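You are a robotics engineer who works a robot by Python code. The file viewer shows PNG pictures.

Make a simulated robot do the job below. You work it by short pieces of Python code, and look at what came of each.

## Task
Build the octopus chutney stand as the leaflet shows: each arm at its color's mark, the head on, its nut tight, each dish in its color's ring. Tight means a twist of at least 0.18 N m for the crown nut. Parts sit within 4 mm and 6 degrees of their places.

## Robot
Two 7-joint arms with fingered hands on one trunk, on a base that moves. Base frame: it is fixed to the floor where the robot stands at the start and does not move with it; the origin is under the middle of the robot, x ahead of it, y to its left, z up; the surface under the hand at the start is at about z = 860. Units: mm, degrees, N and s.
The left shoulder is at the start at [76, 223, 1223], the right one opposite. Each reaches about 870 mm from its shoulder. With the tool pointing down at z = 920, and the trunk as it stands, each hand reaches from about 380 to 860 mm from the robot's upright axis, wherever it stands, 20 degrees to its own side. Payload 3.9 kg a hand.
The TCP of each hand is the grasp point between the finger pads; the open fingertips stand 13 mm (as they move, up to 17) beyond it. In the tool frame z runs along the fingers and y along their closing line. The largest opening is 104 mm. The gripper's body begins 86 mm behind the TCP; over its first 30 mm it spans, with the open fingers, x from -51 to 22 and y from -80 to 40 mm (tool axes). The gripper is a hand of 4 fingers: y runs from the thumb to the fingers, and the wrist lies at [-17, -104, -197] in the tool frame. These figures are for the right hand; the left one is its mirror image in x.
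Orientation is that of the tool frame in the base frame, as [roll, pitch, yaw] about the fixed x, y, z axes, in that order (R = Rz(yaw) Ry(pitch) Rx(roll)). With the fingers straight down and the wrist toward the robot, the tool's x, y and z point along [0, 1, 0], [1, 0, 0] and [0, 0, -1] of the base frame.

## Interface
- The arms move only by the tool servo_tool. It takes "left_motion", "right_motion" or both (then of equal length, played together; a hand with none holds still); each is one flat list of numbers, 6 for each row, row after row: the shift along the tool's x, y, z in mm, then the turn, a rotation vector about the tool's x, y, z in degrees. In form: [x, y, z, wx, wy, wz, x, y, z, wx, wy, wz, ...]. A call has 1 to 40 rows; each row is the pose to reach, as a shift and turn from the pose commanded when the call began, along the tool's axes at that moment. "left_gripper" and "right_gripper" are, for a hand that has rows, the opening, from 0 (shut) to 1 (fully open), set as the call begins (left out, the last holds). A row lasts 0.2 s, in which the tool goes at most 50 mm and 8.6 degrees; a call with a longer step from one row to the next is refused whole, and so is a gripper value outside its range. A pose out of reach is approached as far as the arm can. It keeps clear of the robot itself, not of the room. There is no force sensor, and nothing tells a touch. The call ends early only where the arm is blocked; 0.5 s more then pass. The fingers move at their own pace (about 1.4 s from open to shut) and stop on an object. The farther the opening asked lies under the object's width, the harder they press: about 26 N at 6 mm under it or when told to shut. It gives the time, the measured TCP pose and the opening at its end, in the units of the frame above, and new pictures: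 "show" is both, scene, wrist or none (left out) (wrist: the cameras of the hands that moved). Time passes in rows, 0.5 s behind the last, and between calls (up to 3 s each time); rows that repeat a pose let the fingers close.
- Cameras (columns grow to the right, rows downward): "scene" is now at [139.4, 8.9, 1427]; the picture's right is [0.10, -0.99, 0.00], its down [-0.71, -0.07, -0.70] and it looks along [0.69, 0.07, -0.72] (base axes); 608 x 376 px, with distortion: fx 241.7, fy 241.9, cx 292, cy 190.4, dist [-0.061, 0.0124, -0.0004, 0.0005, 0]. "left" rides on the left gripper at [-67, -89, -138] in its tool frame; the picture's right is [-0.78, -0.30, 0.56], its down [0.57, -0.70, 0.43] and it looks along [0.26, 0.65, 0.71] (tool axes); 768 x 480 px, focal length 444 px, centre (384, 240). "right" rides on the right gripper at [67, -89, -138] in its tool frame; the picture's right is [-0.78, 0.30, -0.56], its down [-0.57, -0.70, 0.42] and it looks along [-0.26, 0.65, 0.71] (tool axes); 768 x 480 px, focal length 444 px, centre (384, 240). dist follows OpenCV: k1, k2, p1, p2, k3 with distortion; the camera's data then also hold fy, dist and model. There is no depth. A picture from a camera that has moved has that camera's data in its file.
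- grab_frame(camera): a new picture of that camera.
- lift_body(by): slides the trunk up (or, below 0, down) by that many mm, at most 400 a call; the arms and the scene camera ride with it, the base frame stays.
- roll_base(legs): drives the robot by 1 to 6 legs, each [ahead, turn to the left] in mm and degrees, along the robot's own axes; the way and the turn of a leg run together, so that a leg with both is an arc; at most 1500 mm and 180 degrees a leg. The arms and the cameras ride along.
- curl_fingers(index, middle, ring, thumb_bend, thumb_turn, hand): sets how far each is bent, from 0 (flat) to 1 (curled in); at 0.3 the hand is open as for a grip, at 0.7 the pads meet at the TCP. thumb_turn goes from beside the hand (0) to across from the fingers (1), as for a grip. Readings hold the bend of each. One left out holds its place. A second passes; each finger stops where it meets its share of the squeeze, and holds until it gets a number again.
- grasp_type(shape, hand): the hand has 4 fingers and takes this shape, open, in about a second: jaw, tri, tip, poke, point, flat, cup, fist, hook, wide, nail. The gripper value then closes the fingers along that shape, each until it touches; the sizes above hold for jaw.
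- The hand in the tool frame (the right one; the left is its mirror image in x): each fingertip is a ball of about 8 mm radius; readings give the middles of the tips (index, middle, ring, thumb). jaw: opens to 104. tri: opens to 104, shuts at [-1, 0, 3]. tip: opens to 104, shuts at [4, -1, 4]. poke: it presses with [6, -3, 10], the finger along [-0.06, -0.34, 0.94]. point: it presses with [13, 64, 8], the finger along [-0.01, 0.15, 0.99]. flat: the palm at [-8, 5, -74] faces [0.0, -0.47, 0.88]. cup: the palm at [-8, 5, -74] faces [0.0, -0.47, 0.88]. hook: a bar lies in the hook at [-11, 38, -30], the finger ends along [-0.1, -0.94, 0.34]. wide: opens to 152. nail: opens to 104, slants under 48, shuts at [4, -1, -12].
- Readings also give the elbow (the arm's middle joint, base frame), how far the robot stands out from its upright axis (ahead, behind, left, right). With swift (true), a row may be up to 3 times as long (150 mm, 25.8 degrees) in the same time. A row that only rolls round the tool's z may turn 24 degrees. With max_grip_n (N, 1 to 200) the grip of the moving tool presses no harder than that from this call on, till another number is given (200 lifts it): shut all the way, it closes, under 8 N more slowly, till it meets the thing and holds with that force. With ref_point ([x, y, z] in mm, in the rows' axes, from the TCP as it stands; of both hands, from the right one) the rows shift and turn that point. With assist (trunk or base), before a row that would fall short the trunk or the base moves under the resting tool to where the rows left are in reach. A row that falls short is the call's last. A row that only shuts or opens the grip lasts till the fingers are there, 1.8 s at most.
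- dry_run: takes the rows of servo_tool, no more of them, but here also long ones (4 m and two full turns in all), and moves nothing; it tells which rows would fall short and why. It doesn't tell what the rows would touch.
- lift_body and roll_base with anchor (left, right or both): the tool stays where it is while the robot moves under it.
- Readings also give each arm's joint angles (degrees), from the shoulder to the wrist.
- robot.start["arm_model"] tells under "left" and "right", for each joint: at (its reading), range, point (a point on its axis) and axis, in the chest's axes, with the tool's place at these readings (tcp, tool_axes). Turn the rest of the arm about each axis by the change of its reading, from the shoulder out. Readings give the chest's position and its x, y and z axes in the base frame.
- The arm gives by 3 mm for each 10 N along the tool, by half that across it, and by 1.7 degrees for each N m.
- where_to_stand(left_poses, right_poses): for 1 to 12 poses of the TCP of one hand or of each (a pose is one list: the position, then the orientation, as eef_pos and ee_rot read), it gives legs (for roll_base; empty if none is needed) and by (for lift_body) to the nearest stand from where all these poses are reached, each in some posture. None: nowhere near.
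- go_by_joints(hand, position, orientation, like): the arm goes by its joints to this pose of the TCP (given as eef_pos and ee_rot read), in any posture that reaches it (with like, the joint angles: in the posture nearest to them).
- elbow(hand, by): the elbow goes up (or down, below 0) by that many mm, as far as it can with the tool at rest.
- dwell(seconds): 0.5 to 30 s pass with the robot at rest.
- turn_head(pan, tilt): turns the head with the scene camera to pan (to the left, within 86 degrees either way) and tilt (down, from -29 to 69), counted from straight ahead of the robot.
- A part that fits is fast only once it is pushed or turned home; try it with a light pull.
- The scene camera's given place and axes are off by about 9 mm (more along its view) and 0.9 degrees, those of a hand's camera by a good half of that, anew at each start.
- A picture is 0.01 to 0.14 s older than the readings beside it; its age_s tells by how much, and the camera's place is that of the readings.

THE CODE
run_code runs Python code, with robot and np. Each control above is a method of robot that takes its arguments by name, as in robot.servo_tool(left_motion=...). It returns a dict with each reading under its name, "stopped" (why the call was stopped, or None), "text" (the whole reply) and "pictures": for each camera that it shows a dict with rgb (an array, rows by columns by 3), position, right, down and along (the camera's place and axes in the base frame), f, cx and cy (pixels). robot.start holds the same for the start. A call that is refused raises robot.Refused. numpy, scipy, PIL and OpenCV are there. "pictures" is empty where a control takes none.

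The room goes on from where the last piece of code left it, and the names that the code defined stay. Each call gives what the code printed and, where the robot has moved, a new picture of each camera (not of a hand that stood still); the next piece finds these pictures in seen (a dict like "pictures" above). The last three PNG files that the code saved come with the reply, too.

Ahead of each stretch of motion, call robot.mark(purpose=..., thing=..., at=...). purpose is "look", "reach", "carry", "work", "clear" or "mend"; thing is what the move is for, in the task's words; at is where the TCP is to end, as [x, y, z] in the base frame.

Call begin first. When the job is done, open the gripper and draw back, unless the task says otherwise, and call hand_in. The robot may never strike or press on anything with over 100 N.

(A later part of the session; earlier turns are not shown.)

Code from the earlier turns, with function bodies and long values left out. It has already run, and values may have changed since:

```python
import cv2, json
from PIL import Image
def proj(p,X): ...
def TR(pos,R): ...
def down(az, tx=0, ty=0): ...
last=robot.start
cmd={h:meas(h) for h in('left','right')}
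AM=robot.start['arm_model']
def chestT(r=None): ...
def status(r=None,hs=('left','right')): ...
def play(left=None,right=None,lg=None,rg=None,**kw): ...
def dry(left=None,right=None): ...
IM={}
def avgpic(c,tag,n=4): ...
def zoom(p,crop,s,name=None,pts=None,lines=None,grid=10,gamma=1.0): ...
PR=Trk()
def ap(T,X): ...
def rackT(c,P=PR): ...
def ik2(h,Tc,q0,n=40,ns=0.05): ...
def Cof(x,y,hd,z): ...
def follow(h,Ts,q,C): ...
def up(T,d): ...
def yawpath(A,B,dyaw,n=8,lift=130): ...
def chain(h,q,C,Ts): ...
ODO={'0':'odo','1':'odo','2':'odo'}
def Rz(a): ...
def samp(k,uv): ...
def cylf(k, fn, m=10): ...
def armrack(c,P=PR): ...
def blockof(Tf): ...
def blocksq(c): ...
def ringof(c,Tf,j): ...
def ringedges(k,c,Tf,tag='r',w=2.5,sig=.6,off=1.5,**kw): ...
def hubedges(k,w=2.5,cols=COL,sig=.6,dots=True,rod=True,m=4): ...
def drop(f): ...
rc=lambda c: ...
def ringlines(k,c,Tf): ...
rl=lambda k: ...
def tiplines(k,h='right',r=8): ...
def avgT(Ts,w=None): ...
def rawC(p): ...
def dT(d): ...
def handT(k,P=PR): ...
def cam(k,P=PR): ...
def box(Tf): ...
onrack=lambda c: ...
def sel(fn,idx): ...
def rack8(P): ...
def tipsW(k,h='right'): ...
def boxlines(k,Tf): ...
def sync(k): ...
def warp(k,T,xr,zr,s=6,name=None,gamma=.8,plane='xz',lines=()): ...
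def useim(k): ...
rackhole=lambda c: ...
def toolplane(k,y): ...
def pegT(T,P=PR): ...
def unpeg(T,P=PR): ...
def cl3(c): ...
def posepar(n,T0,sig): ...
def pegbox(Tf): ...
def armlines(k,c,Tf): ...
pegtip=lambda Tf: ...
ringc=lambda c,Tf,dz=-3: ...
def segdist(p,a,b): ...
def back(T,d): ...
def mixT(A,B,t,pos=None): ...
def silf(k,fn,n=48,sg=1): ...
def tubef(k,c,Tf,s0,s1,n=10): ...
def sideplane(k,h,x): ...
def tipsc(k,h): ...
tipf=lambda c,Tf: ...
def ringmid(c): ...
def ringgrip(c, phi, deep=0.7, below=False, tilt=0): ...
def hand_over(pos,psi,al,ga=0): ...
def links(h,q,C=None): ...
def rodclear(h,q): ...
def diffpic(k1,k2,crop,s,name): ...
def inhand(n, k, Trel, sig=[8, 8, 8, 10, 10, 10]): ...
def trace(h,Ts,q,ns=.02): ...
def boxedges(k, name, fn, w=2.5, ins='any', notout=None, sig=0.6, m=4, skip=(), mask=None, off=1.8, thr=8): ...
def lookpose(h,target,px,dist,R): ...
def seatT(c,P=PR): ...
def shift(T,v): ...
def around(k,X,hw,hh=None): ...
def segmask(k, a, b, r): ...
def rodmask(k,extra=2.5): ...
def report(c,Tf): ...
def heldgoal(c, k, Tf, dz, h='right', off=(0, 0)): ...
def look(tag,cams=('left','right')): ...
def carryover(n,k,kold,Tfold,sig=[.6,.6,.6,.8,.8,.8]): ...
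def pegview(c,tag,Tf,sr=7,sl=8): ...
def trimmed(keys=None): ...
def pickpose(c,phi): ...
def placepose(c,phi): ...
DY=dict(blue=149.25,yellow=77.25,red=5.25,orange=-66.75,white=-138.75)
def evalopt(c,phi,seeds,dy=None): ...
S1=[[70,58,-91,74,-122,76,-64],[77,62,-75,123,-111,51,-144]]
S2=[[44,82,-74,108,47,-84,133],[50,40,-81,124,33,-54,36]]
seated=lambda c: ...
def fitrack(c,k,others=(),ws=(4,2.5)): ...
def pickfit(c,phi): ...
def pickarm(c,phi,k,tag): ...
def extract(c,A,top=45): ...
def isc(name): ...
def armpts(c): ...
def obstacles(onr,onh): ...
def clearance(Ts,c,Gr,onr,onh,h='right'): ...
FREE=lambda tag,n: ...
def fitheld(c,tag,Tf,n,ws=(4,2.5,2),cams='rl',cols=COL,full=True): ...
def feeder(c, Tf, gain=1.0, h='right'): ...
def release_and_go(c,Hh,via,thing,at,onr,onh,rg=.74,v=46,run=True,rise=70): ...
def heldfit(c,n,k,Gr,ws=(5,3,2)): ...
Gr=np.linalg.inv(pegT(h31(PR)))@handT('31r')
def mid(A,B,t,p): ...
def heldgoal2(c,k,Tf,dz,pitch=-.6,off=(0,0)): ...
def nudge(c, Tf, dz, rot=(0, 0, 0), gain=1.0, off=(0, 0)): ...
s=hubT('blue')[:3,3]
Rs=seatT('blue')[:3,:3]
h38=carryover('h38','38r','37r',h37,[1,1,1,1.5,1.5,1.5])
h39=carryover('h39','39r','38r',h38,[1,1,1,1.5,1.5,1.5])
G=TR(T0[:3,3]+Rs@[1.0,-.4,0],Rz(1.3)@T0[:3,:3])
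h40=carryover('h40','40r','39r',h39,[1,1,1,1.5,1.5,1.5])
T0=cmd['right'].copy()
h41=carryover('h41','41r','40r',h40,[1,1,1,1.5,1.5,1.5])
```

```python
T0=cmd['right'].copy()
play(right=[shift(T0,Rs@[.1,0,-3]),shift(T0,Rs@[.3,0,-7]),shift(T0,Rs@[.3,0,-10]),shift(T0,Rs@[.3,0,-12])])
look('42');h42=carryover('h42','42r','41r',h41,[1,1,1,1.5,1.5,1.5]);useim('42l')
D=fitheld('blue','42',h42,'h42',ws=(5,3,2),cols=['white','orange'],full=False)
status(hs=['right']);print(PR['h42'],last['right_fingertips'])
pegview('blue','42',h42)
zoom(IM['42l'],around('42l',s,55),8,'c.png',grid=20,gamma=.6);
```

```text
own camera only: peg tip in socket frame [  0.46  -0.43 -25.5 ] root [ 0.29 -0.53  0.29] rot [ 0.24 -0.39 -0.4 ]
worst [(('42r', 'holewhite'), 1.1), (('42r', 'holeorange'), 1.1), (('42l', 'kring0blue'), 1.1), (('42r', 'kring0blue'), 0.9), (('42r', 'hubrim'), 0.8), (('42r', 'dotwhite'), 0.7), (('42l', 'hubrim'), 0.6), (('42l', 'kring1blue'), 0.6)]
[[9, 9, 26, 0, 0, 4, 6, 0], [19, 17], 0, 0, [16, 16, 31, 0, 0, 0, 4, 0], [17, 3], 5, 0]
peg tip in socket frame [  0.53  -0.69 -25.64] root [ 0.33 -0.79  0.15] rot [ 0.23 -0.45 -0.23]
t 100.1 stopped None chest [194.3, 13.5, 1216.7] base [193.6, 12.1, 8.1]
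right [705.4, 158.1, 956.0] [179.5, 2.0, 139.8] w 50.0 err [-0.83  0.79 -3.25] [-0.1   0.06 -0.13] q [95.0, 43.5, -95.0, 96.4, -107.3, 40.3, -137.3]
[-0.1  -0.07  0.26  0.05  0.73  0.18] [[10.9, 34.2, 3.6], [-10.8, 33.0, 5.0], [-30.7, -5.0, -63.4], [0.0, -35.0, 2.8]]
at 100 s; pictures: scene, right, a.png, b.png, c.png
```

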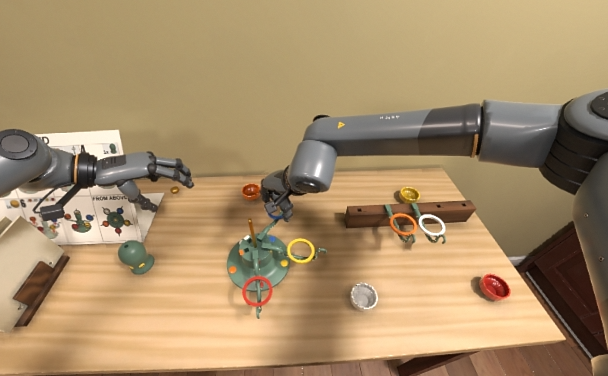

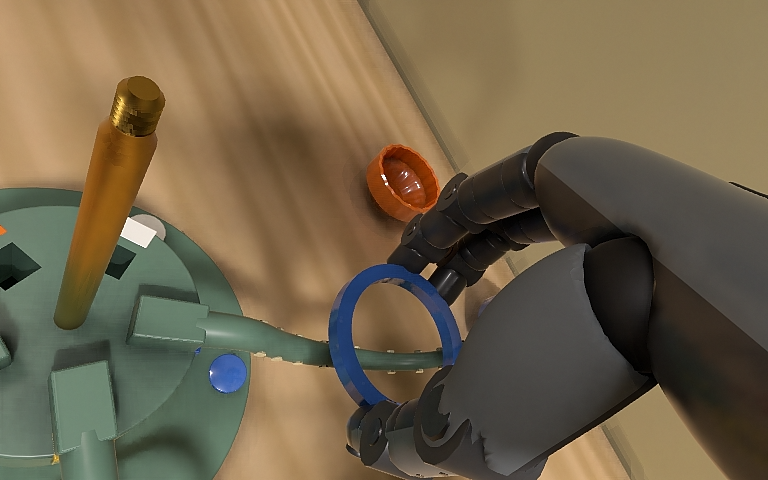

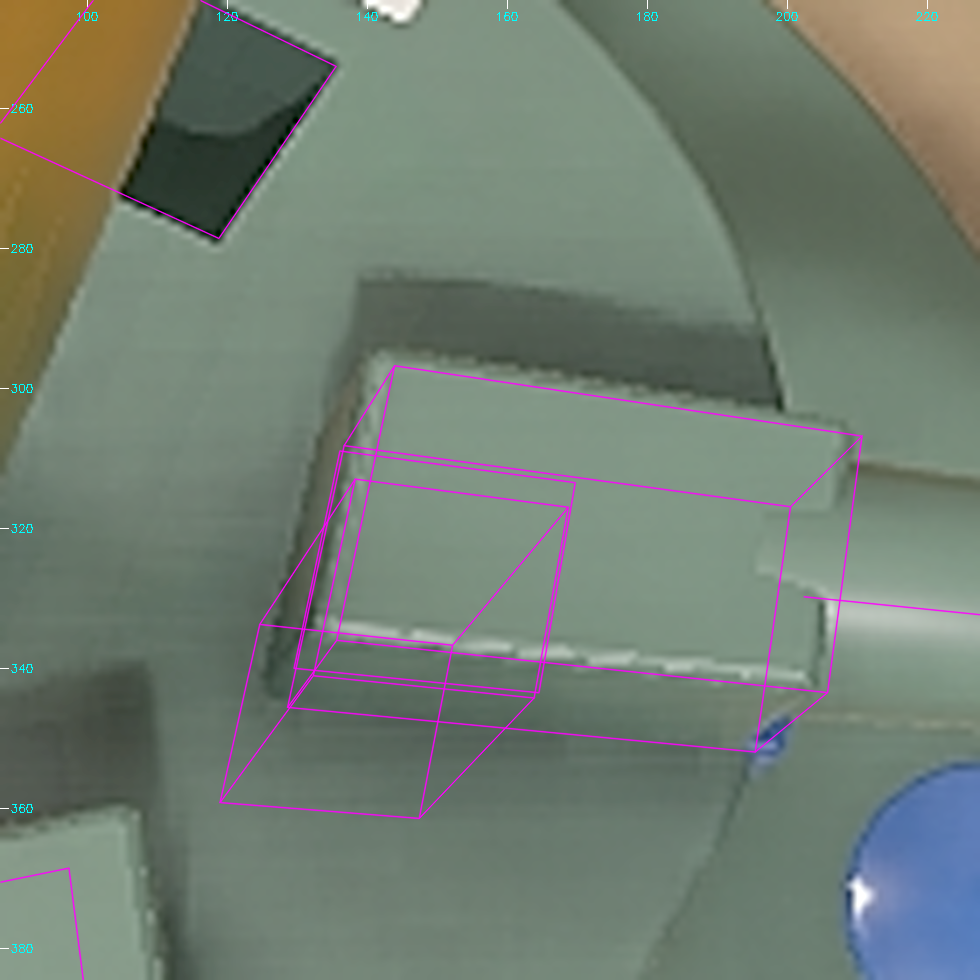

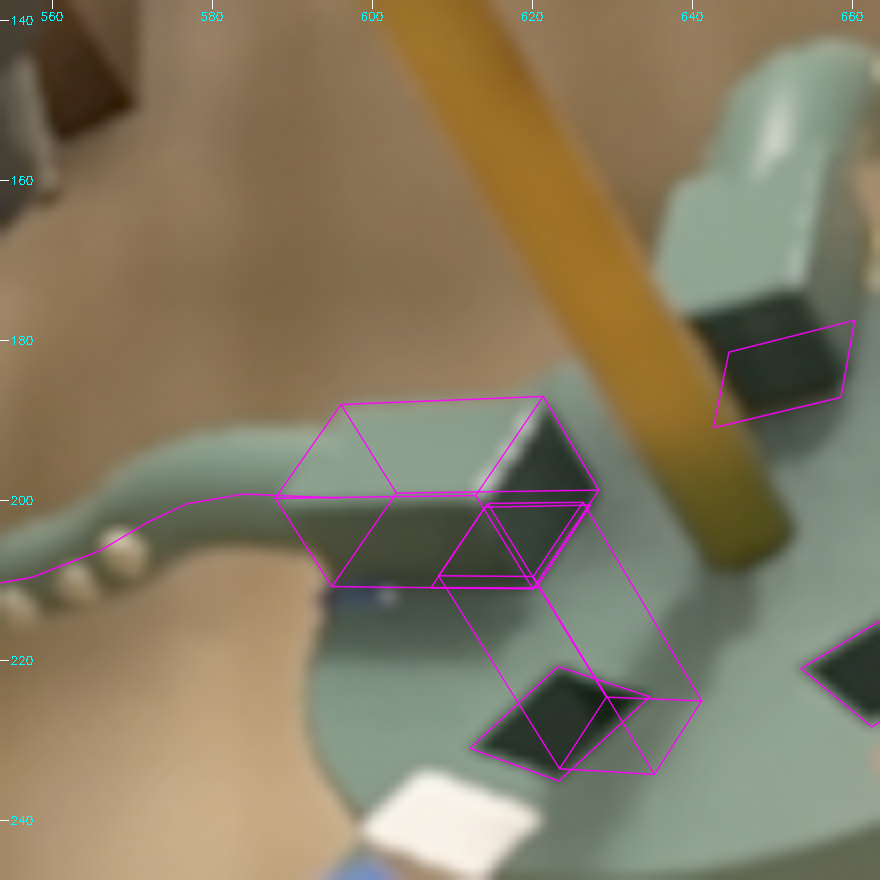

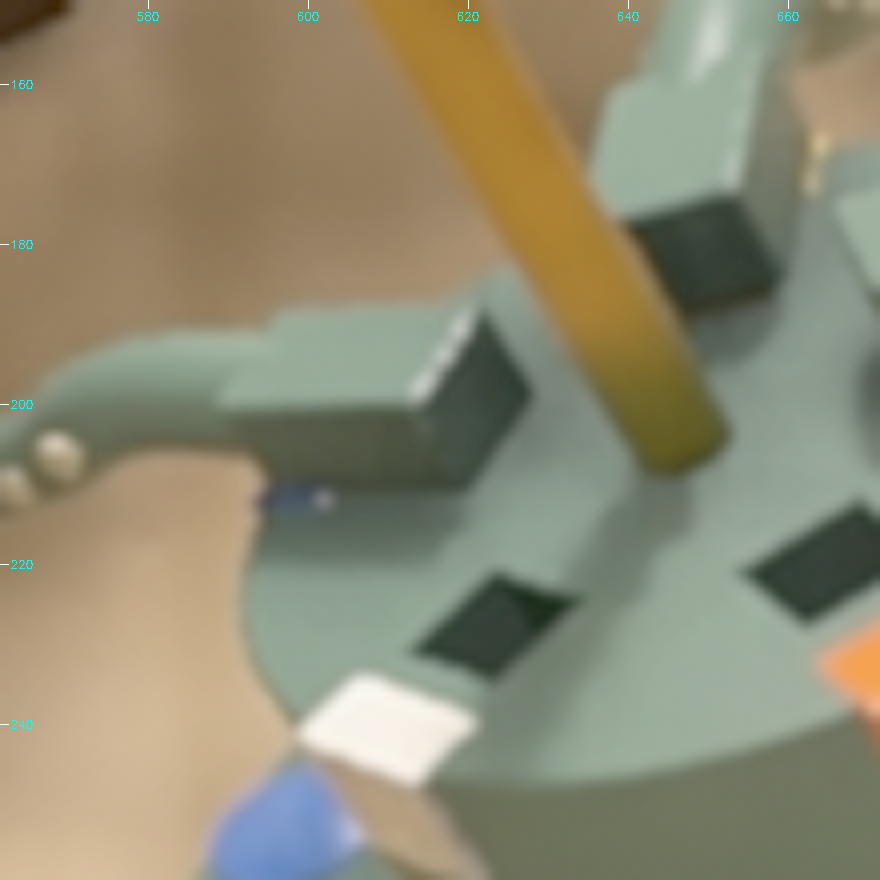

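```python
print(AM['right']['at'],AM['right']['range'])
C=chestT()
qL=np.array(last['left_joint angles']);qR=np.array(last['right_joint angles'])
LS=[qL,np.array(AM['left']['at'])]+[np.array(s)*m for s in S1+S2 for m in ([1,1,1,1,1,1,1],[1,1,-1,1,-1,1,-1])]
def pickposeh(h,c,phi):return pegT(rackT(c))@ringgrip(c,phi)@TR([0.5 if h=='right' else -.5,1.5,0],np.eye(3))
def placeposeh(h,c,phi):return seatT(c)@ringgrip(c,phi)@TR([0.5 if h=='right' else -.5,1.5,0],np.eye(3))
def allsol(h,T,C,seeds):
    Tc=np.linalg.inv(C)@T;o=[]
    for s in seeds:
        q,e,m=ik2(h,Tc,np.array(s,float),n=45,ns=.08)
        if e<1 and all(np.abs(q-x[1]).max()>50 for x in o):o.append((m,q))
    return sorted(o,key=lambda a:-a[0])
def evalh(h,c,phi,seeds,dy,C):
    A=pickposeh(h,c,phi);B=placeposeh(h,c,phi);out=[]
    for m0,q in allsol(h,A,C,seeds)[:3]:
        o=follow(h,yawpath(A,B,dy,12,120)+[B,B],q,C)
        if max(a[1] for a in o)<3:out.append('pick m%d %s path m%d place m%d %s rod %d'%(m0,q.round().astype(int),min(a[2] for a in o),o[-1][2],o[-1][0].round().astype(int),min(rodclear(h,o[-1][0]))))
    return out
import time;t0=time.time()
for c in('orange','white'):
    for phi in range(-180,180,20):
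        o=evalh('left',c,phi,LS[:2]+LS[3::2],DY[c],C)
        if o:print(c,phi,o)
print(time.time()-t0)
```

```text
[69.41, 65.27, -35.79, 96.76, -112.47, 89.91, -140.19] [[-66.0, 170.0], [-23.0, 147.0], [-147.0, 147.0], [2.0, 144.0], [-164.0, 164.0], [-115.0, 115.0], [-172.0, 172.0]]
orange 40 ['pick m21 [ 83  -1 -59  50 105 -81 -69] path m3 place m15 [  86   73  -86  127  123  -99 -129] rod 80', 'pick m16 [ 83  -6 -62  23 -71  84  88] path m6 place m18 [  93   70 -105  107  -62   96   29] rod 80']
orange 60 ['pick m30 [ 77   8 -62  70  95 -68 -43] path m5 place m17 [  73   76  -73  125  125  -97 -115] rod 89', 'pick m26 [ 76   4 -59  45 -81  71 115] path m8 place m21 [ 84  75 -96 106 -58  94  43] rod 89']
orange 80 ['pick m36 [ 74  13 -65  83  81 -59 -14] path m9 place m19 [  57   79  -56  125  126  -94 -100] rod 99', 'pick m30 [ 70   8 -55  59 -97  64 141] path m13 place m25 [ 72  80 -85 107 -56  89  57] rod 99']
orange 100 ['pick m37 [ 69  14 -66  90  60 -60  15] path m16 place m17 [ 39  80 -38 127 124 -89 -84] rod 107', 'pick m6 [  59    4  -42   70 -126   70  166] path m1 place m31 [ 54  84 -66 109 -56  84  73] rod 107']
orange 120 ['pick m36 [ 70  14 -71  94  46 -65  43] path m12 place m13 [ 23  82 -22 131 120 -80 -69] rod 113']
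orange 140 ['pick m34 [ 74  12 -75  93  39 -73  68] path m3 place m7 [ 16  93 -18 136 121 -62 -57] rod 116']
white -180 ['pick m7 [ 97 -15 -89  56  59 -81 105] path m13 place m26 [ 59  66 -56  99 122 -89 -87] rod 122']
white 80 ['pick m20 [ 83  -3 -68  58  87 -55 -21] path m0 place m6 [  95   54  -99  105  109 -104 -165] rod 98', 'pick m15 [ 80  -8 -60  32 -87  59 132] path m2 place m16 [ 102   50 -114   83  -70   99   -8] rod 98']
white 100 ['pick m24 [ 80   1 -72  70  67 -52  14] path m0 place m10 [  91   54  -94   98  117 -104 -152] rod 108', 'pick m7 [  75   -4  -55   47 -111   56  165] path m2 place m14 [  97   51 -111   78  -62  101    5] rod 108']
white 120 ['pick m23 [ 80   1 -76  74  52 -57  44] path m0 place m11 [  86   56  -87   94  122 -104 -137] rod 115']
white 140 ['pick m21 [ 83  -2 -80  73  46 -65  69] path m1 place m13 [  78   59  -76   93  124 -102 -120] rod 119']
white 160 ['pick m15 [ 89  -7 -85  67  49 -74  89] path m6 place m17 [  68   62  -64   95  123  -97 -103] rod 121']
10.432615041732788
at 100 s; pictures: none, as the robot has not moved
```

```python
def yawrange(h,p,C,seeds,az0s=(-90,0,90),step=10,mmin=4):
    out=[]
    for az0 in az0s:
        for m0,q0 in allsol(h,TR(p,down(az0)),C,seeds):
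            lim=[]
            for sg in(-1,1):
                q=q0.copy();a=az0
                for i in range(36):
                    q2,e,m=ik2(h,np.linalg.inv(C)@TR(p,down(a+sg*step)),q,n=16,ns=.05)
                    if e>1.5 or m<mmin:break
                    q=q2;a+=sg*step
                lim.append(a)
            if tuple(lim) not in [o[0] for o in out]:out.append((tuple(lim),q0.round().astype(int).tolist(),az0))
    return out
RS=[np.array(s) for s in S1+S2]
LS2=LS[:2]+LS[3::2]
p=[602.7,186.1,1035]
for z in(1217,1320,1400):
    Cz=Cof(193.6,12.1,8.1,z)
    print(z,'L',[(o[0],o[1][4]) for o in yawrange('left',p,Cz,LS2,(-60,))],'R',[(o[0],o[1][4]) for o in yawrange('right',p,Cz,RS,(0,60))])
for z in(1217,1150):
  for phi in(125,135,143,155,170):
    print(z,phi,evalh('right','orange',phi,S1,DY['orange'],Cof(193.6,12.1,8.1,z)))
```

```text
1217 L [((-390, -60), -94), ((-100, -50), 125), ((-240, -60), 84)] R [((-360, 70), -100), ((-70, 210), 68), ((-300, 70), -98)]
1320 L [((-400, -20), -111), ((-250, -50), 66), ((-60, -60), 103)] R [((-360, 70), -110), ((-50, 260), 46), ((-300, 70), -113)]
1400 L [((-410, -20), -118), ((-250, 80), 62), ((-60, 300), -164)] R [((-360, 160), -118), ((-20, 260), 23), ((-300, 70), -127), ((-10, 260), 27)]
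1217 125 []
1217 135 ['pick m23 [  87   80  -91  121 -121   78  -77] path m0 place m5 [ 117  -18 -111   38  -48  107  -10] rod 117']
1217 143 ['pick m21 [  84   83  -88  123 -123   73  -85] path m1 place m5 [ 119  -17 -110   42  -51  105  -15] rod 117']
1217 155 ['pick m20 [  79   88  -84  124 -123   65  -98] path m5 place m7 [ 121  -15 -109   48  -56  102  -23] rod 117']
1217 170 ['pick m20 [  75   92  -82  123 -119   52 -116] path m10 place m10 [ 124  -13 -106   56  -63   97  -31] rod 117']
1150 125 []
1150 135 []
1150 143 []
1150 155 ['pick m19 [  85   92  -81  125 -113   69 -105] path m0 place m10 [ 130  -11 -108   50  -50  105  -26] rod 105']
1150 170 ['pick m20 [  81   97  -79  124 -108   57 -124] path m5 place m15 [ 132   -8 -105   58  -57  100  -35] rod 105']
at 100 s; pictures: none, as the robot has not moved
```

```python
Tk=handT('42r');ck=cam('42r');L=[]
im=IM['42r']['rgb'].copy()
for phi in range(-180,180,15):
    Tp=Tk@np.linalg.inv(ringgrip('orange',phi)@TR([.5,1.5,0],np.eye(3)))
    q=proj(ck,ap(Tp,[[0,0,11],[0,0,-26]]))
    cv2.line(im,tuple(q[0].round().astype(int)),tuple(q[1].round().astype(int)),(255,0,255),2);cv2.putText(im,str(phi),tuple((q[1]+[3,0]).round().astype(int)),0,.4,(0,255,255),1)
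Image.fromarray(cv2.resize(im,None,fx=1.5,fy=1.5)).save('a.png')
cl=cam('42l')['position'];d=cl-PR['hub'][:3];print(cl,np.linalg.norm(d),np.degrees(np.arctan2(d[1],d[0])),np.degrees(np.arcsin(d[2]/np.linalg.norm(d))))
print(links('left',qL).round());print(links('right',qR).round())
Image.fromarray(IM['42l']['rgb']).save('b.png')
for phi in(-170,-155,-140,-125):print(phi,evalh('right','orange',phi,S1+S2,DY['orange'],C))
```

```text
[ 474.5   434.08 1140.92] 349.78054512893306 117.37073345538305 37.069221414565355
[[ 222.  242. 1219.]
 [ 159.  526. 1216.]
 [ 272.  529. 1221.]
 [ 497.  474. 1230.]
 [ 509.  516. 1187.]
 [ 542.  480. 1160.]
 [ 614.  374. 1050.]]
[[ 314. -188. 1238.]
 [ 595. -240. 1288.]
 [ 648. -145. 1257.]
 [ 699.   67. 1180.]
 [ 644.   71. 1153.]
 [ 667.   95. 1110.]
 [ 705.  158.  957.]]
-170 ['pick m22 [  75   96  -86  119 -103   37 -150] path m12 place m15 [ 125   -7 -102   67  -74   90  -41] rod 117']
-155 []
-140 []
-125 []
at 100 s; pictures: a.png, b.png
```

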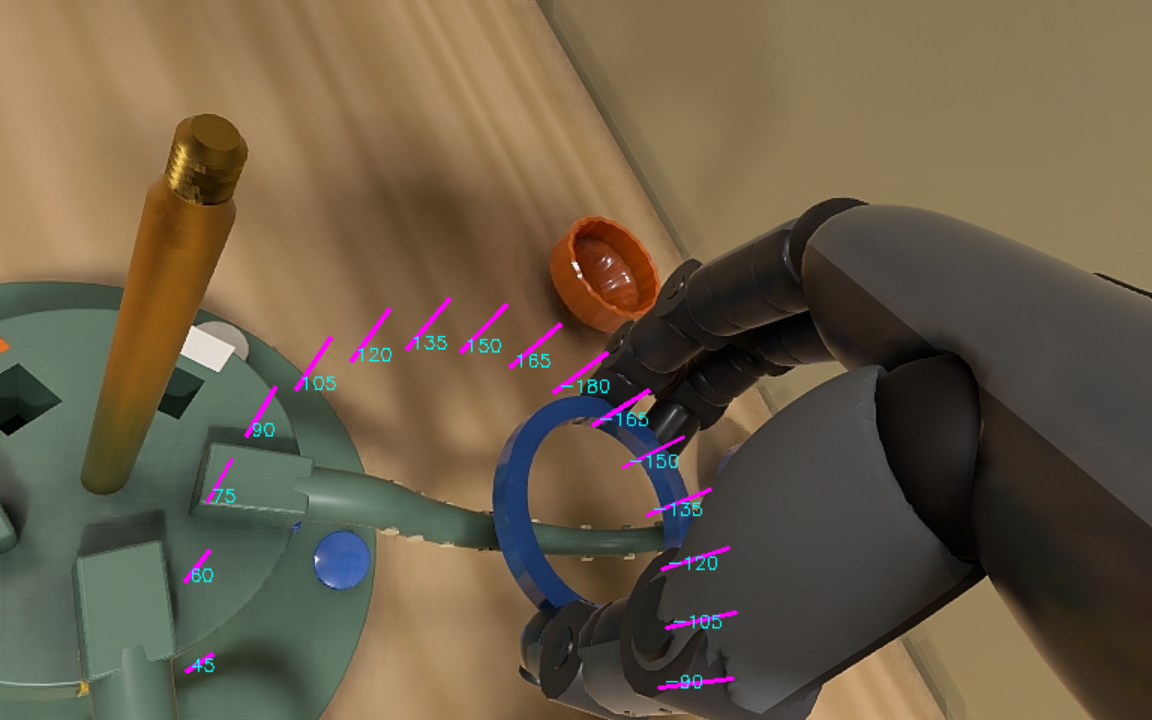

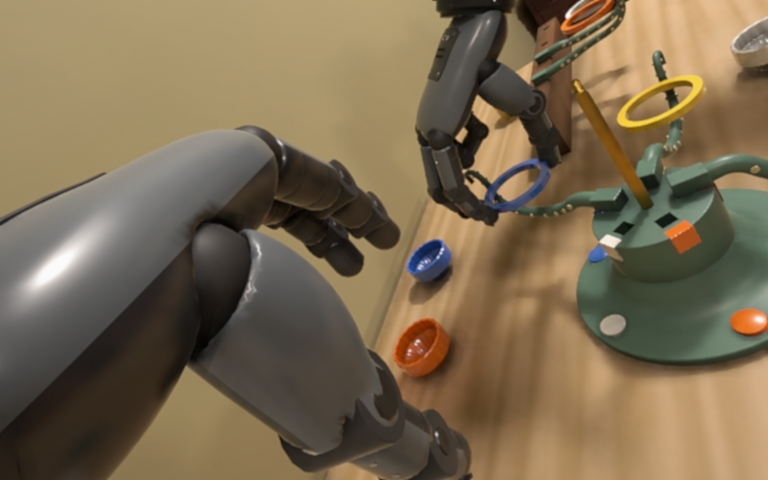

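```python
sync('42r')
for phi in(143,150):
    A=pickpose('orange',phi);B=placepose('orange',phi);R0=cmd['right']
    W=[up(R0,70),mixT(R0,A,.5,np.array([740,20,1060.])),up(A,70),A,up(A,80),mixT(A,B,.4,np.array([600,-20,1075.])),mixT(A,B,.75,np.array([500,150,1075.])),up(B,80),up(B,33),B]
    print(phi,[T[:3,3].round().tolist() for T in (A,B)]);
    Lh=TR([500,500,1050],down(-60))
    print(dry(right=W,left=[Lh])['text'][:700])
    print(chain('right',qR,C,W))
hp=np.array([522.5,477,915])
for z in(1217,1320):
  Cz=Cof(193.6,12.1,8.1,z)
  for az in(-150,-120,-90,-60,-30,0):
    W=[TR(hp,down(az)),TR(hp+[0,0,190],down(az)),TR([603,186,1105],down(az-6)),TR([603,186,985],down(az-6))]
    print(z,az,[(round(m),round(q[4]),chain('left',q,Cz,W[1:])[0]) for m,q in allsol('left',W[0],Cz,LS2)[:3]])
```

```text
sync right [-1.49  0.89 -1.34] [-0.14  0.08 -0.04]
143 [[721.0, -142.0, 971.0], [536.0, 266.0, 980.0]]
right hand would fall short: row 8, 9, 10 (row 8: the arm would meet the robot's body; short by 52.0 mm and 7.0 degrees; no clear posture reaches the last pose from here; it does with the tool turned by [15.0, 1.0, 0.0] degrees about the base axes; with assist the robot looks for a place from which the rows are in reach)
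left fingertips at the last pose, as now bent (base frame): [[515.0, 454.0, 1045.0], [535.0, 465.0, 1045.0], [524.0, 522.0, 1103.0], [477.0, 543.0, 1046.0]]
right fingertips at the last pose, as now bent (base frame): [[547.0, 233.0, 974.0], [526.0, 233.0, 973.0], [505.0, 270.0, 1042.0], [534.0, 302.0, 975.0]]
([(0, 28), (0, 34), (0, 21), (0, 21), (0, 21), (0, 17), (0, 17), (0, 5), (0, 8), (0, 6)], array([ 117.94,  -16.75, -108.83,   42.29,  -52.38,  105.57,  -14.82]))
150 [[721.0, -142.0, 971.0], [536.0, 266.0, 980.0]]
right hand would fall short: row 8, 9, 10 (row 8: the arm would meet the robot's body; short by 61.0 mm and 9.0 degrees; no clear posture reaches the last pose from here; it does with the tool turned by [15.0, 2.0, 0.0] degrees about the base axes; with assist the robot looks for a place from which the rows are in reach)
left fingertips at the last pose, as now bent (base frame): [[515.0, 454.0, 1045.0], [535.0, 465.0, 1045.0], [524.0, 522.0, 1103.0], [477.0, 543.0, 1046.0]]
right fingertips at the last pose, as now bent (base frame): [[551.0, 235.0, 974.0], [530.0, 232.0, 973.0], [505.0, 266.0, 1042.0], [530.0, 301.0, 975.0]]
([(0, 28), (0, 34), (0, 20), (0, 20), (0, 20), (0, 18), (0, 18), (0, 7), (0, 10), (0, 7)], array([ 119.65,  -15.84, -108.07,   45.66,  -55.14,  103.62,  -19.35]))
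1217 -150 [(20, 61, [(0, 12), (30, 0), (85, 0)]), (15, 117, [(14, 0), (0, 12), (0, 22)]), (11, -105, [(0, 1), (67, 0), (98, 0)])]
1217 -120 [(22, 122, [(0, 6), (0, 19), (0, 28)]), (17, 67, [(0, 9), (17, 0), (74, 0)]), (7, -98, [(4, 0), (101, 0), (102, 0)])]
1217 -90 [(30, 118, [(0, 15), (0, 19), (0, 18)]), (12, 77, [(0, 13), (32, 0), (100, 0)])]
1217 -60 [(40, -71, [(0, 27), (0, 10), (0, 5)]), (29, 104, [(0, 23), (0, 16), (0, 9)]), (9, -74, [(0, 12), (46, 0), (97, 0)])]
1217 -30 [(39, -94, [(0, 30), (0, 7), (3, 0)]), (17, 82, [(0, 15), (0, 1), (0, 3)]), (12, -56, [(0, 16), (106, 0), (173, 0)])]
1217 0 [(8, 52, [(0, 4), (40, 0), (10, 0)]), (7, 11, [(0, 4), (64, 0), (46, 0)]), (5, -31, [(0, 18), (153, 0), (272, 0)])]
1320 -150 [(22, 107, [(0, 8), (0, 18), (0, 27)]), (17, 75, [(0, 17), (79, 0), (111, 0)]), (14, -93, [(0, 6), (93, 0), (112, 0)])]
1320 -120 [(27, 111, [(0, 17), (0, 26), (0, 33)]), (17, 83, [(0, 14), (67, 0), (102, 0)]), (4, -87, [(0, 3), (100, 0), (108, 0)])]
1320 -90 [(37, 110, [(0, 25), (0, 17), (0, 23)]), (12, 95, [(0, 16), (92, 0), (138, 0)]), (2, -61, [(3, 0), (60, 0), (80, 0)])]
1320 -60 [(52, -55, [(0, 31), (0, 26), (0, 33)]), (37, 103, [(0, 26), (0, 6), (0, 12)]), (7, 112, [(0, 16), (160, 0), (231, 0)])]
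1320 -30 [(42, -98, [(0, 35), (1, 0), (0, 17)]), (27, 54, [(0, 13), (18, 0), (0, 7)]), (27, 99, [(0, 14), (26, 0), (0, 7)])]
1320 0 [(20, 41, [(0, 3), (48, 0), (0, 6)]), (1, 9, [(0, 4), (0, 0), (0, 9)])]
at 100 s; pictures: scene
```

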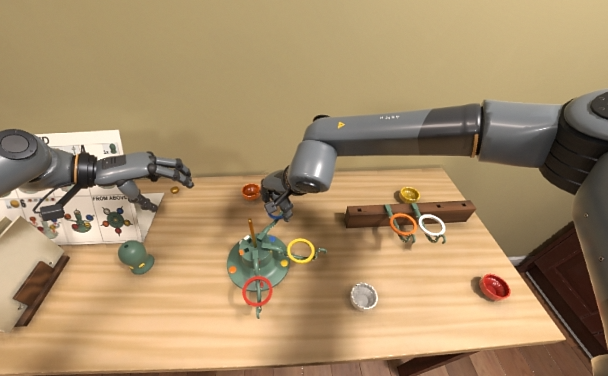

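```python
def ev2(h,c,phi,seeds,dy,C,lift=90):
    A=pickposeh(h,c,phi);B=placeposeh(h,c,phi);out=[]
    for m0,q in allsol(h,A,C,seeds)[:3]:
        o=follow(h,yawpath(A,B,dy,12,lift)+[up(B,33),B],q,C)
        if max(a[1] for a in o)<3:out.append((round(m0),round(q[4]),round(min(a[2] for a in o)),round(o[-1][2]),'q2',round(min(a[0][1] for a in o)),o[-1][0].round().astype(int).tolist()))
    return out
for (x,y,hd,z) in[(193.6,12.1,28,1217),(193.6,12.1,38,1217),(140,0,30,1217),(140,0,30,1300),(193.6,12.1,33,1300)]:
    Cz=Cof(x,y,hd,z);print('==',x,y,hd,z)
    print(' or147',ev2('right','orange',147,RS,DY['orange'],Cz))
    for phi,dy in((147,-138.75),(110,-138.75),(75,221.25),(45,221.25)):print(' wh',phi,ev2('right','white',phi,RS,dy,Cz,120))
    for az in(-120,-90,-60):
        W=[TR(hp,down(az)),TR(hp+[0,0,190],down(az)),TR([603,186,1105],down(az-6)),TR([603,186,985],down(az-6))]
        o=[]
        for m,q in allsol('left',W[0],Cz,LS2)[:2]:
            r,q2=chain('left',q,Cz,W[1:]);o.append((round(m),round(q[4]),r,round(q2[1])))
        print(' head',az,o)
```

```text
== 193.6 12.1 28 1217
 or147 [(7, -121, 3, 17, 'q2', 11, [114, 11, -113, 71, -53, 98, -3])]
 wh 147 []
 wh 110 []
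 wh 75 []
 wh 45 []
 head -120 [(19, 119, [(0, 5), (0, 21), (0, 28)], 36), (13, 71, [(0, 2), (154, 0), (221, 0)], -23)]
 head -90 [(29, -61, [(0, 18), (0, 40), (0, 50)], 46), (28, 114, [(0, 15), (0, 33), (0, 36)], 43)]
 head -60 [(38, 105, [(0, 28), (0, 23), (0, 22)], 49), (36, -77, [(0, 29), (0, 27), (0, 33)], 52)]
== 193.6 12.1 38 1217
 or147 []
 wh 147 []
 wh 110 []
 wh 75 []
 wh 45 []
 head -120 [(16, 118, [(0, 4), (0, 18), (0, 24)], 20), (7, 73, [(4, 0), (231, 0), (324, 0)], -23)]
 head -90 [(26, -62, [(0, 17), (0, 39), (0, 48)], 31), (26, 113, [(0, 15), (0, 32), (0, 39)], 29)]
 head -60 [(41, 103, [(0, 28), (0, 32), (0, 32)], 36), (35, -80, [(0, 27), (0, 33), (0, 39)], 38)]
== 140 0 30 1217
 or147 [(17, -119, 5, 15, 'q2', 14, [111, 14, -114, 64, -56, 100, -9])]
 wh 147 []
 wh 110 []
 wh 75 []
 wh 45 []
 head -120 [(14, 117, [(0, 2), (0, 15), (0, 22)], 24), (7, 76, [(7, 0), (79, 0), (131, 0)], -23)]
 head -90 [(29, -53, [(0, 17), (0, 37), (0, 46)], 35), (25, 113, [(0, 13), (0, 30), (0, 37)], 33)]
 head -60 [(40, 103, [(0, 27), (0, 38), (0, 38)], 40), (35, -79, [(0, 27), (0, 35), (0, 41)], 42)]
== 140 0 30 1300
 or147 [(21, -133, 10, 18, 'q2', 9, [99, 9, -113, 57, -65, 97, -8])]
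 wh 147 []
 wh 110 [(33, -124, 4, 26, 'q2', 19, [78, 19, -97, 28, -40, 88, 57])]
 wh 75 [(13, 66, 1, 46, 'q2', 36, [61, 36, -59, 77, 101, -69, -60])]
 wh 45 []
 head -120 [(17, 109, [(0, 7), (0, 20), (0, 26)], 19), (10, 87, [(0, 1), (116, 0), (141, 0)], -23)]
 head -90 [(28, 106, [(0, 18), (0, 34), (0, 41)], 29), (13, 100, [(0, 5), (179, 0), (227, 0)], -23)]
 head -60 [(44, 98, [(0, 32), (0, 37), (0, 42)], 36), (40, -81, [(0, 32), (0, 37), (0, 45)], 37)]
== 193.6 12.1 33 1300
 or147 [(9, -137, 3, 21, 'q2', 13, [101, 13, -112, 70, -62, 94, 3])]
 wh 147 [(16, -139, 1, 20, 'q2', 22, [83, 22, -104, 42, -46, 95, 36])]
 wh 110 [(21, -125, 1, 39, 'q2', 36, [76, 36, -94, 58, -45, 76, 68])]
 wh 75 []
 wh 45 []
 head -120 [(21, 111, [(0, 10), (0, 24), (0, 30)], 24), (9, 81, [(0, 5), (240, 0), (316, 0)], -23)]
 head -90 [(33, -28, [(0, 31), (0, 50), (0, 54)], 34), (31, 107, [(0, 21), (0, 37), (0, 44)], 32)]
 head -60 [(46, 98, [(0, 34), (0, 26), (0, 32)], 39), (39, -84, [(0, 32), (0, 31), (0, 39)], 39)]
at 100 s; pictures: none, as the robot has not moved
```

```python
print(last['text'][:2500])
avgpic('scene','42');zoom(IM['42s'],(250,280,608,376),3,'a.png',gamma=.6,grid=20)
print(list(IM.keys())[:12],ODO)
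Image.fromarray(cv2.resize(robot.start['pictures']['scene']['rgb'],None,fx=1.8,fy=1.8,interpolation=cv2.INTER_CUBIC)).save('b.png')
```

```text
time_s: 100.1
left_eef_pos: [614.5, 374.7, 1050.2]
left_ee_rot: [155.7, 0.1, 41.9]
left_gripper_width: 81.6
left_shape: tri
left_bend: [0.39, 0.39, 0.95, 0.39, 0.99]
left_fingertips: [[-11.0, 47.1, 3.5], [11.6, 47.5, 3.5], [29.7, -7.4, -54.1], [0.0, -48.8, 4.3]]
left_joint angles: [-30.5, 86.5, 31.1, 122.1, 134.6, -45.2, -52.6]
left_elbow: [161.3, 525.2, 1216.8]
right_eef_pos: [705.4, 158.1, 956.0]
right_ee_rot: [179.5, 2.0, 139.8]
right_gripper_width: 50.0
right_shape: tri
right_bend: [0.5, 0.5, 1.0, 0.51, 1.0]
right_fingertips: [[10.9, 34.2, 3.6], [-10.8, 33.0, 5.0], [-30.7, -5.0, -63.4], [0.0, -35.0, 2.8]]
right_joint angles: [95.0, 43.5, -95.0, 96.4, -107.3, 40.3, -137.3]
right_elbow: [597.5, -238.6, 1287.6]
right joints allow a turn about the tool's z of: [340.0, -10.0]
trunk travel left (down, up): [-670.0, 270.0]
robot x, y, heading: [193.6, 12.1, 8.1]
stands out: [589.0, 235.0, 574.0, 380.0]
chest position: [194.3, 13.5, 1216.7]
chest axes: [[0.9902, 0.1394, -0.0004], [-0.1394, 0.9902, -0.0001], [0.0004, 0.0002, 1.0]]
head pan, tilt: [5.8, 45.8]
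['0s', '0r', '0l', '1s', '1l', '1r', '2s', '2l', '3s', '3l', '3r', '4s'] {'0': 'odo', '1': 'odo', '2': 'odo'}
at 100 s; pictures: a.png, b.png
```

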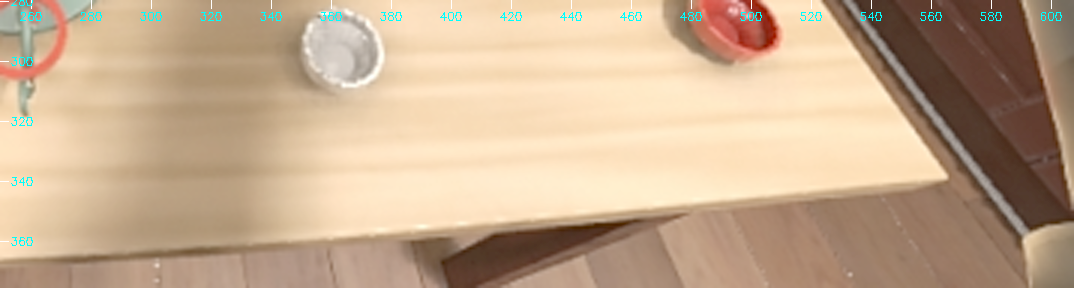

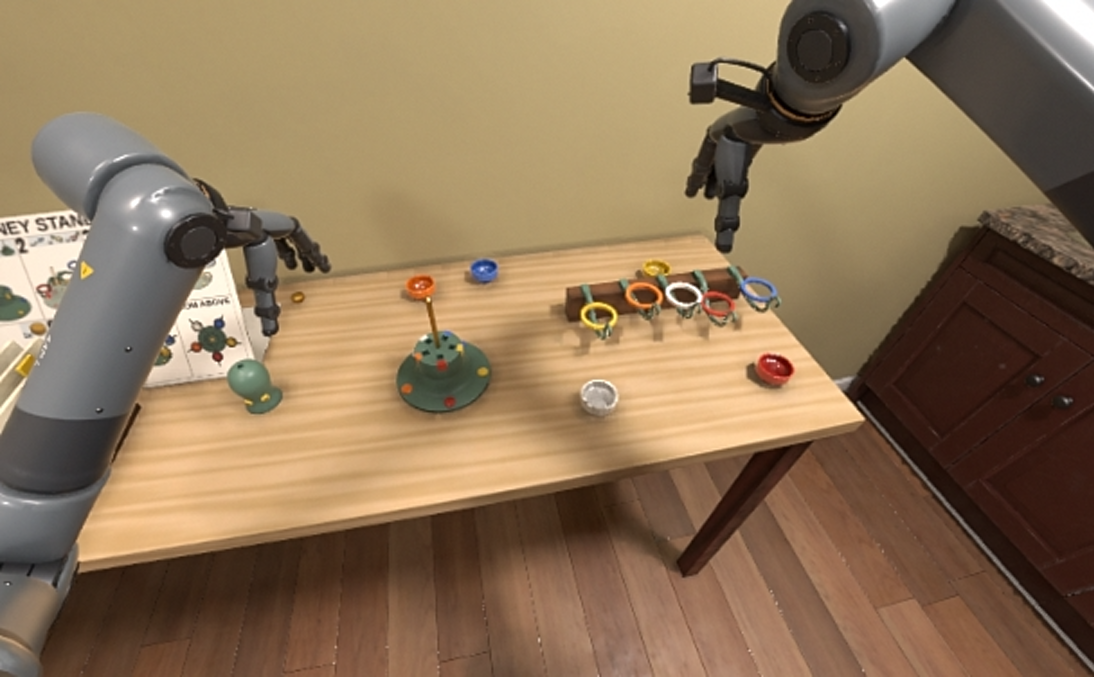

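```python
PHI=147
Hh=up(pickpose('orange',PHI),30)
release_and_go('blue',Hh,[(.45,np.array([725,20,1050.]))],'orange arm',pickpose('orange',PHI)[:3,3],['orange','white'],['red','yellow','blue'],run=False)
```

```text
12 every row is in reach
rig
[  5   5   6  12  29  42  58  70  96 114 110  91  80  64  36  28]
[[  0   0   0   0   0   0   0   0   0   0   0   0   0   0   0   0]
 [ 34  35  34  33  31  35  38  34  31  28  25  23  22  20  20  20]
 [102 102 102 102 102 117 140 167 196 224 252 281 310 338 341 339]] [  94.   87.  -96.  124. -118.   70.  -91.]
at 100 s; pictures: scene
```

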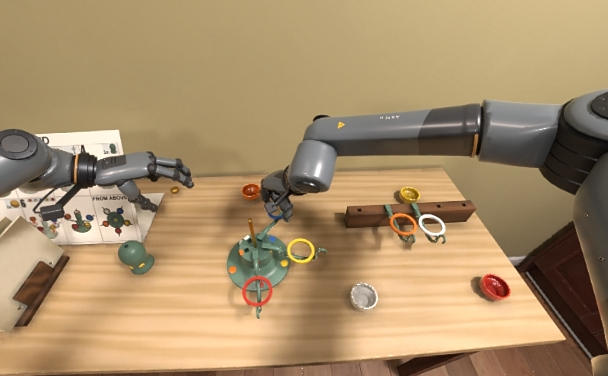

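```python
release_and_go('blue',Hh,[(.45,np.array([725,20,1050.]))],'orange arm',pickpose('orange',PHI)[:3,3],['orange','white'],['red','yellow','blue'])
look('43')
fitrack('orange','43r',others=['white'])
zoom(IM['43r'],(200,120,560,480),2.8,'a.png',lines=armlines('43r','orange',onrack('orange'))+armlines('43r','white',onrack('white')),grid=40,gamma=.8)
zoom(IM['43l'],(420,20,768,300),3,'b.png',lines=armlines('43l','blue',seated('blue')),grid=40,gamma=.8);
```

```text
12 every row is in reach
rig
[  5   5   6  12  29  42  58  70  96 114 110  91  80  64  36  28]
[[  0   0   0   0   0   0   0   0   0   0   0   0   0   0   0   0]
 [ 34  35  34  33  31  35  38  34  31  28  25  23  22  20  20  20]
 [102 102 102 102 102 117 140 167 196 224 252 281 310 338 341 339]] [  94.   87.  -96.  124. -118.   70.  -91.]
t 105.2 stopped None chest [194.1, 12.6, 1218.6] base [193.6, 12.1, 8.1]
right [720.0, -141.3, 1000.5] [179.9, 0.0, 73.5] w 78.6 err [-1.14  0.86 -0.08] [-0.03 -0.1  -0.05] q [99.9, 86.1, -101.9, 123.8, -117.4, 67.7, -88.9]
worst [(('x', 'block_on_rack'), 1.5), (('6l', 'f_tube'), 1.4), (('22r', 'kring0red'), 1.4), (('39l', 'k_blk'), 1.4), (('43r', 'rring0orange'), 1.4), (('7r', 'fring0yellow'), 1.3), (('15l', 'kring0yellow'), 1.3), (('15l', 'k_peg'), 1.3)]
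[[24, 20], 10, [8, 14], 0]
arm_orange [89.33 38.02] +- [0.26 0.42]
rp_orange [-0.06 -0.05  0.    0.3   1.88 -0.05] +- [0.18 0.19 0.05 0.19 0.23 0.16]
e_43r [ 0.3   0.06  0.33  0.04 -0.02 -0.  ] +- [0.25 0.28 0.36 0.1  0.1  0.09]
at 105 s; pictures: scene, right, a.png, b.png
```

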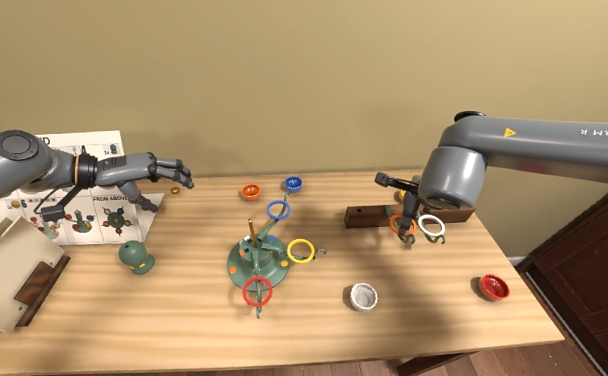

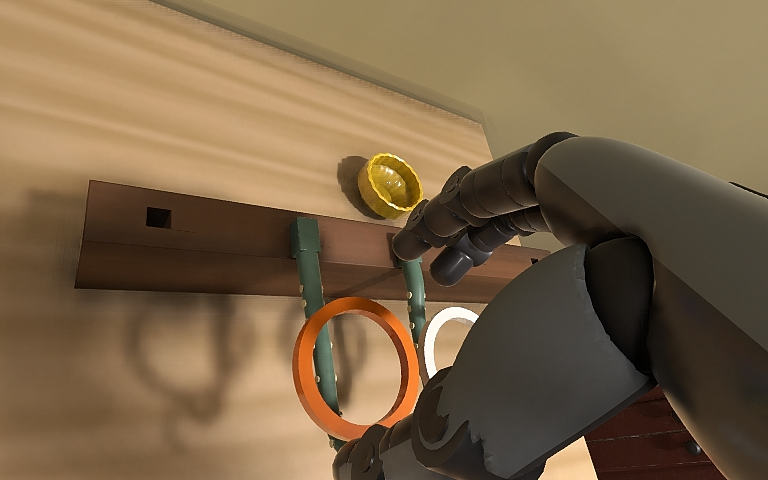

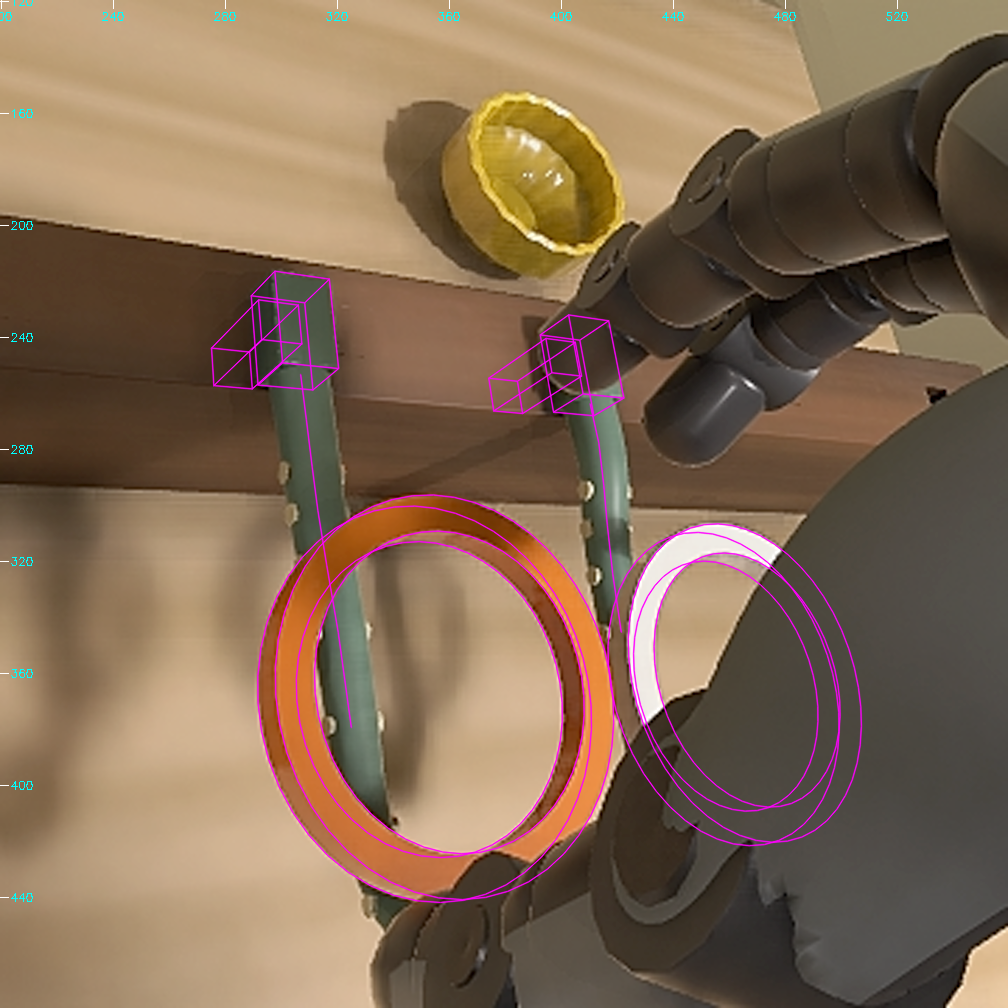

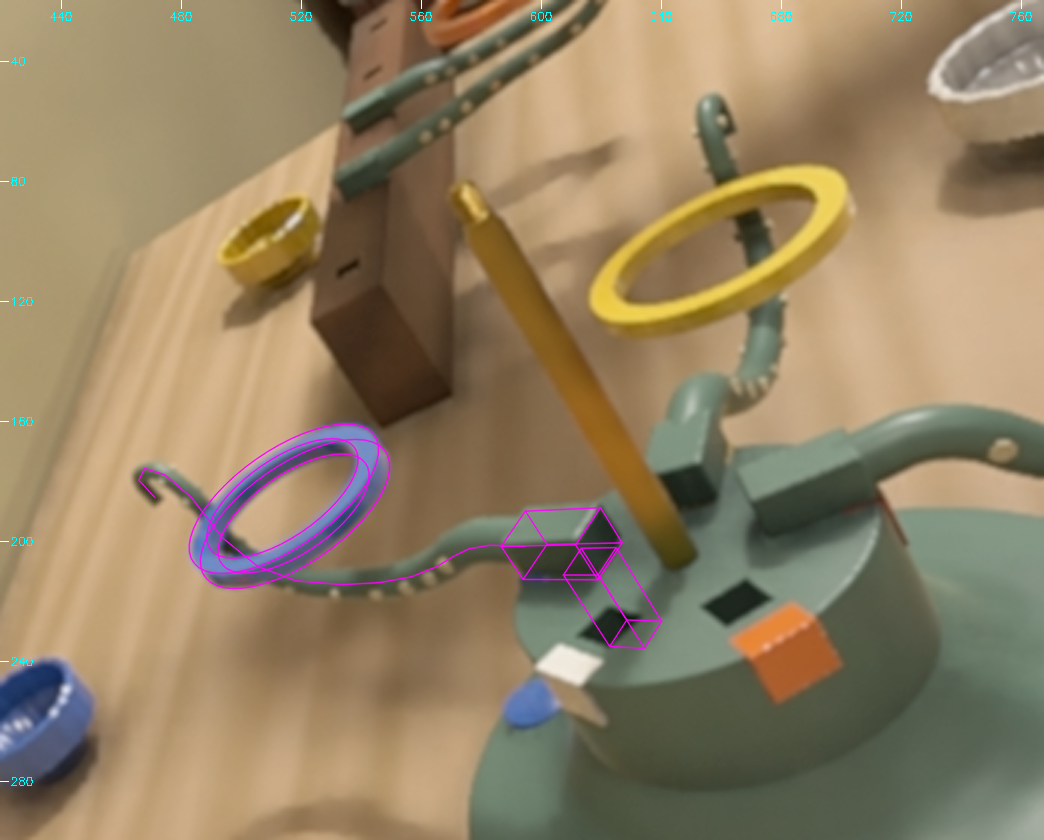

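```python
print(ringmid('orange'),ringmid('white'),ringmid('blue'))
A=pickarm('orange',PHI,'43r','44')
zoom(IM['44r'],(200,120,560,480),2.8,'a.png',lines=armlines('44r','orange',onrack('orange')),grid=40,gamma=.8);status(hs=['right'])
```

```text
[84.33  0.   46.76] [84.48  0.   35.92] [84.28  0.   24.29]
sync right [-0.73  1.36 -1.1 ] [-0.02  0.03 -0.03]
50.9 [[10.5, 32.9, 3.3], [-10.8, 32.3, 3.2], [-29.7, -5.7, -63.0], [-0.6, -36.5, 3.2]] [0.51, 0.52, 1.0, 0.5, 1.0]
t 108.7 stopped None chest [195.6, 13.4, 1219.0] base [193.6, 12.1, 8.1]
right [720.1, -142.3, 968.0] [178.1, -1.0, 73.5] w 50.9 err [ 0.18 -0.23  0.27] [ 0.17 -0.22 -0.02] q [96.1, 84.1, -103.1, 125.0, -125.1, 66.2, -82.5]
at 109 s; pictures: scene, right, a.png
```

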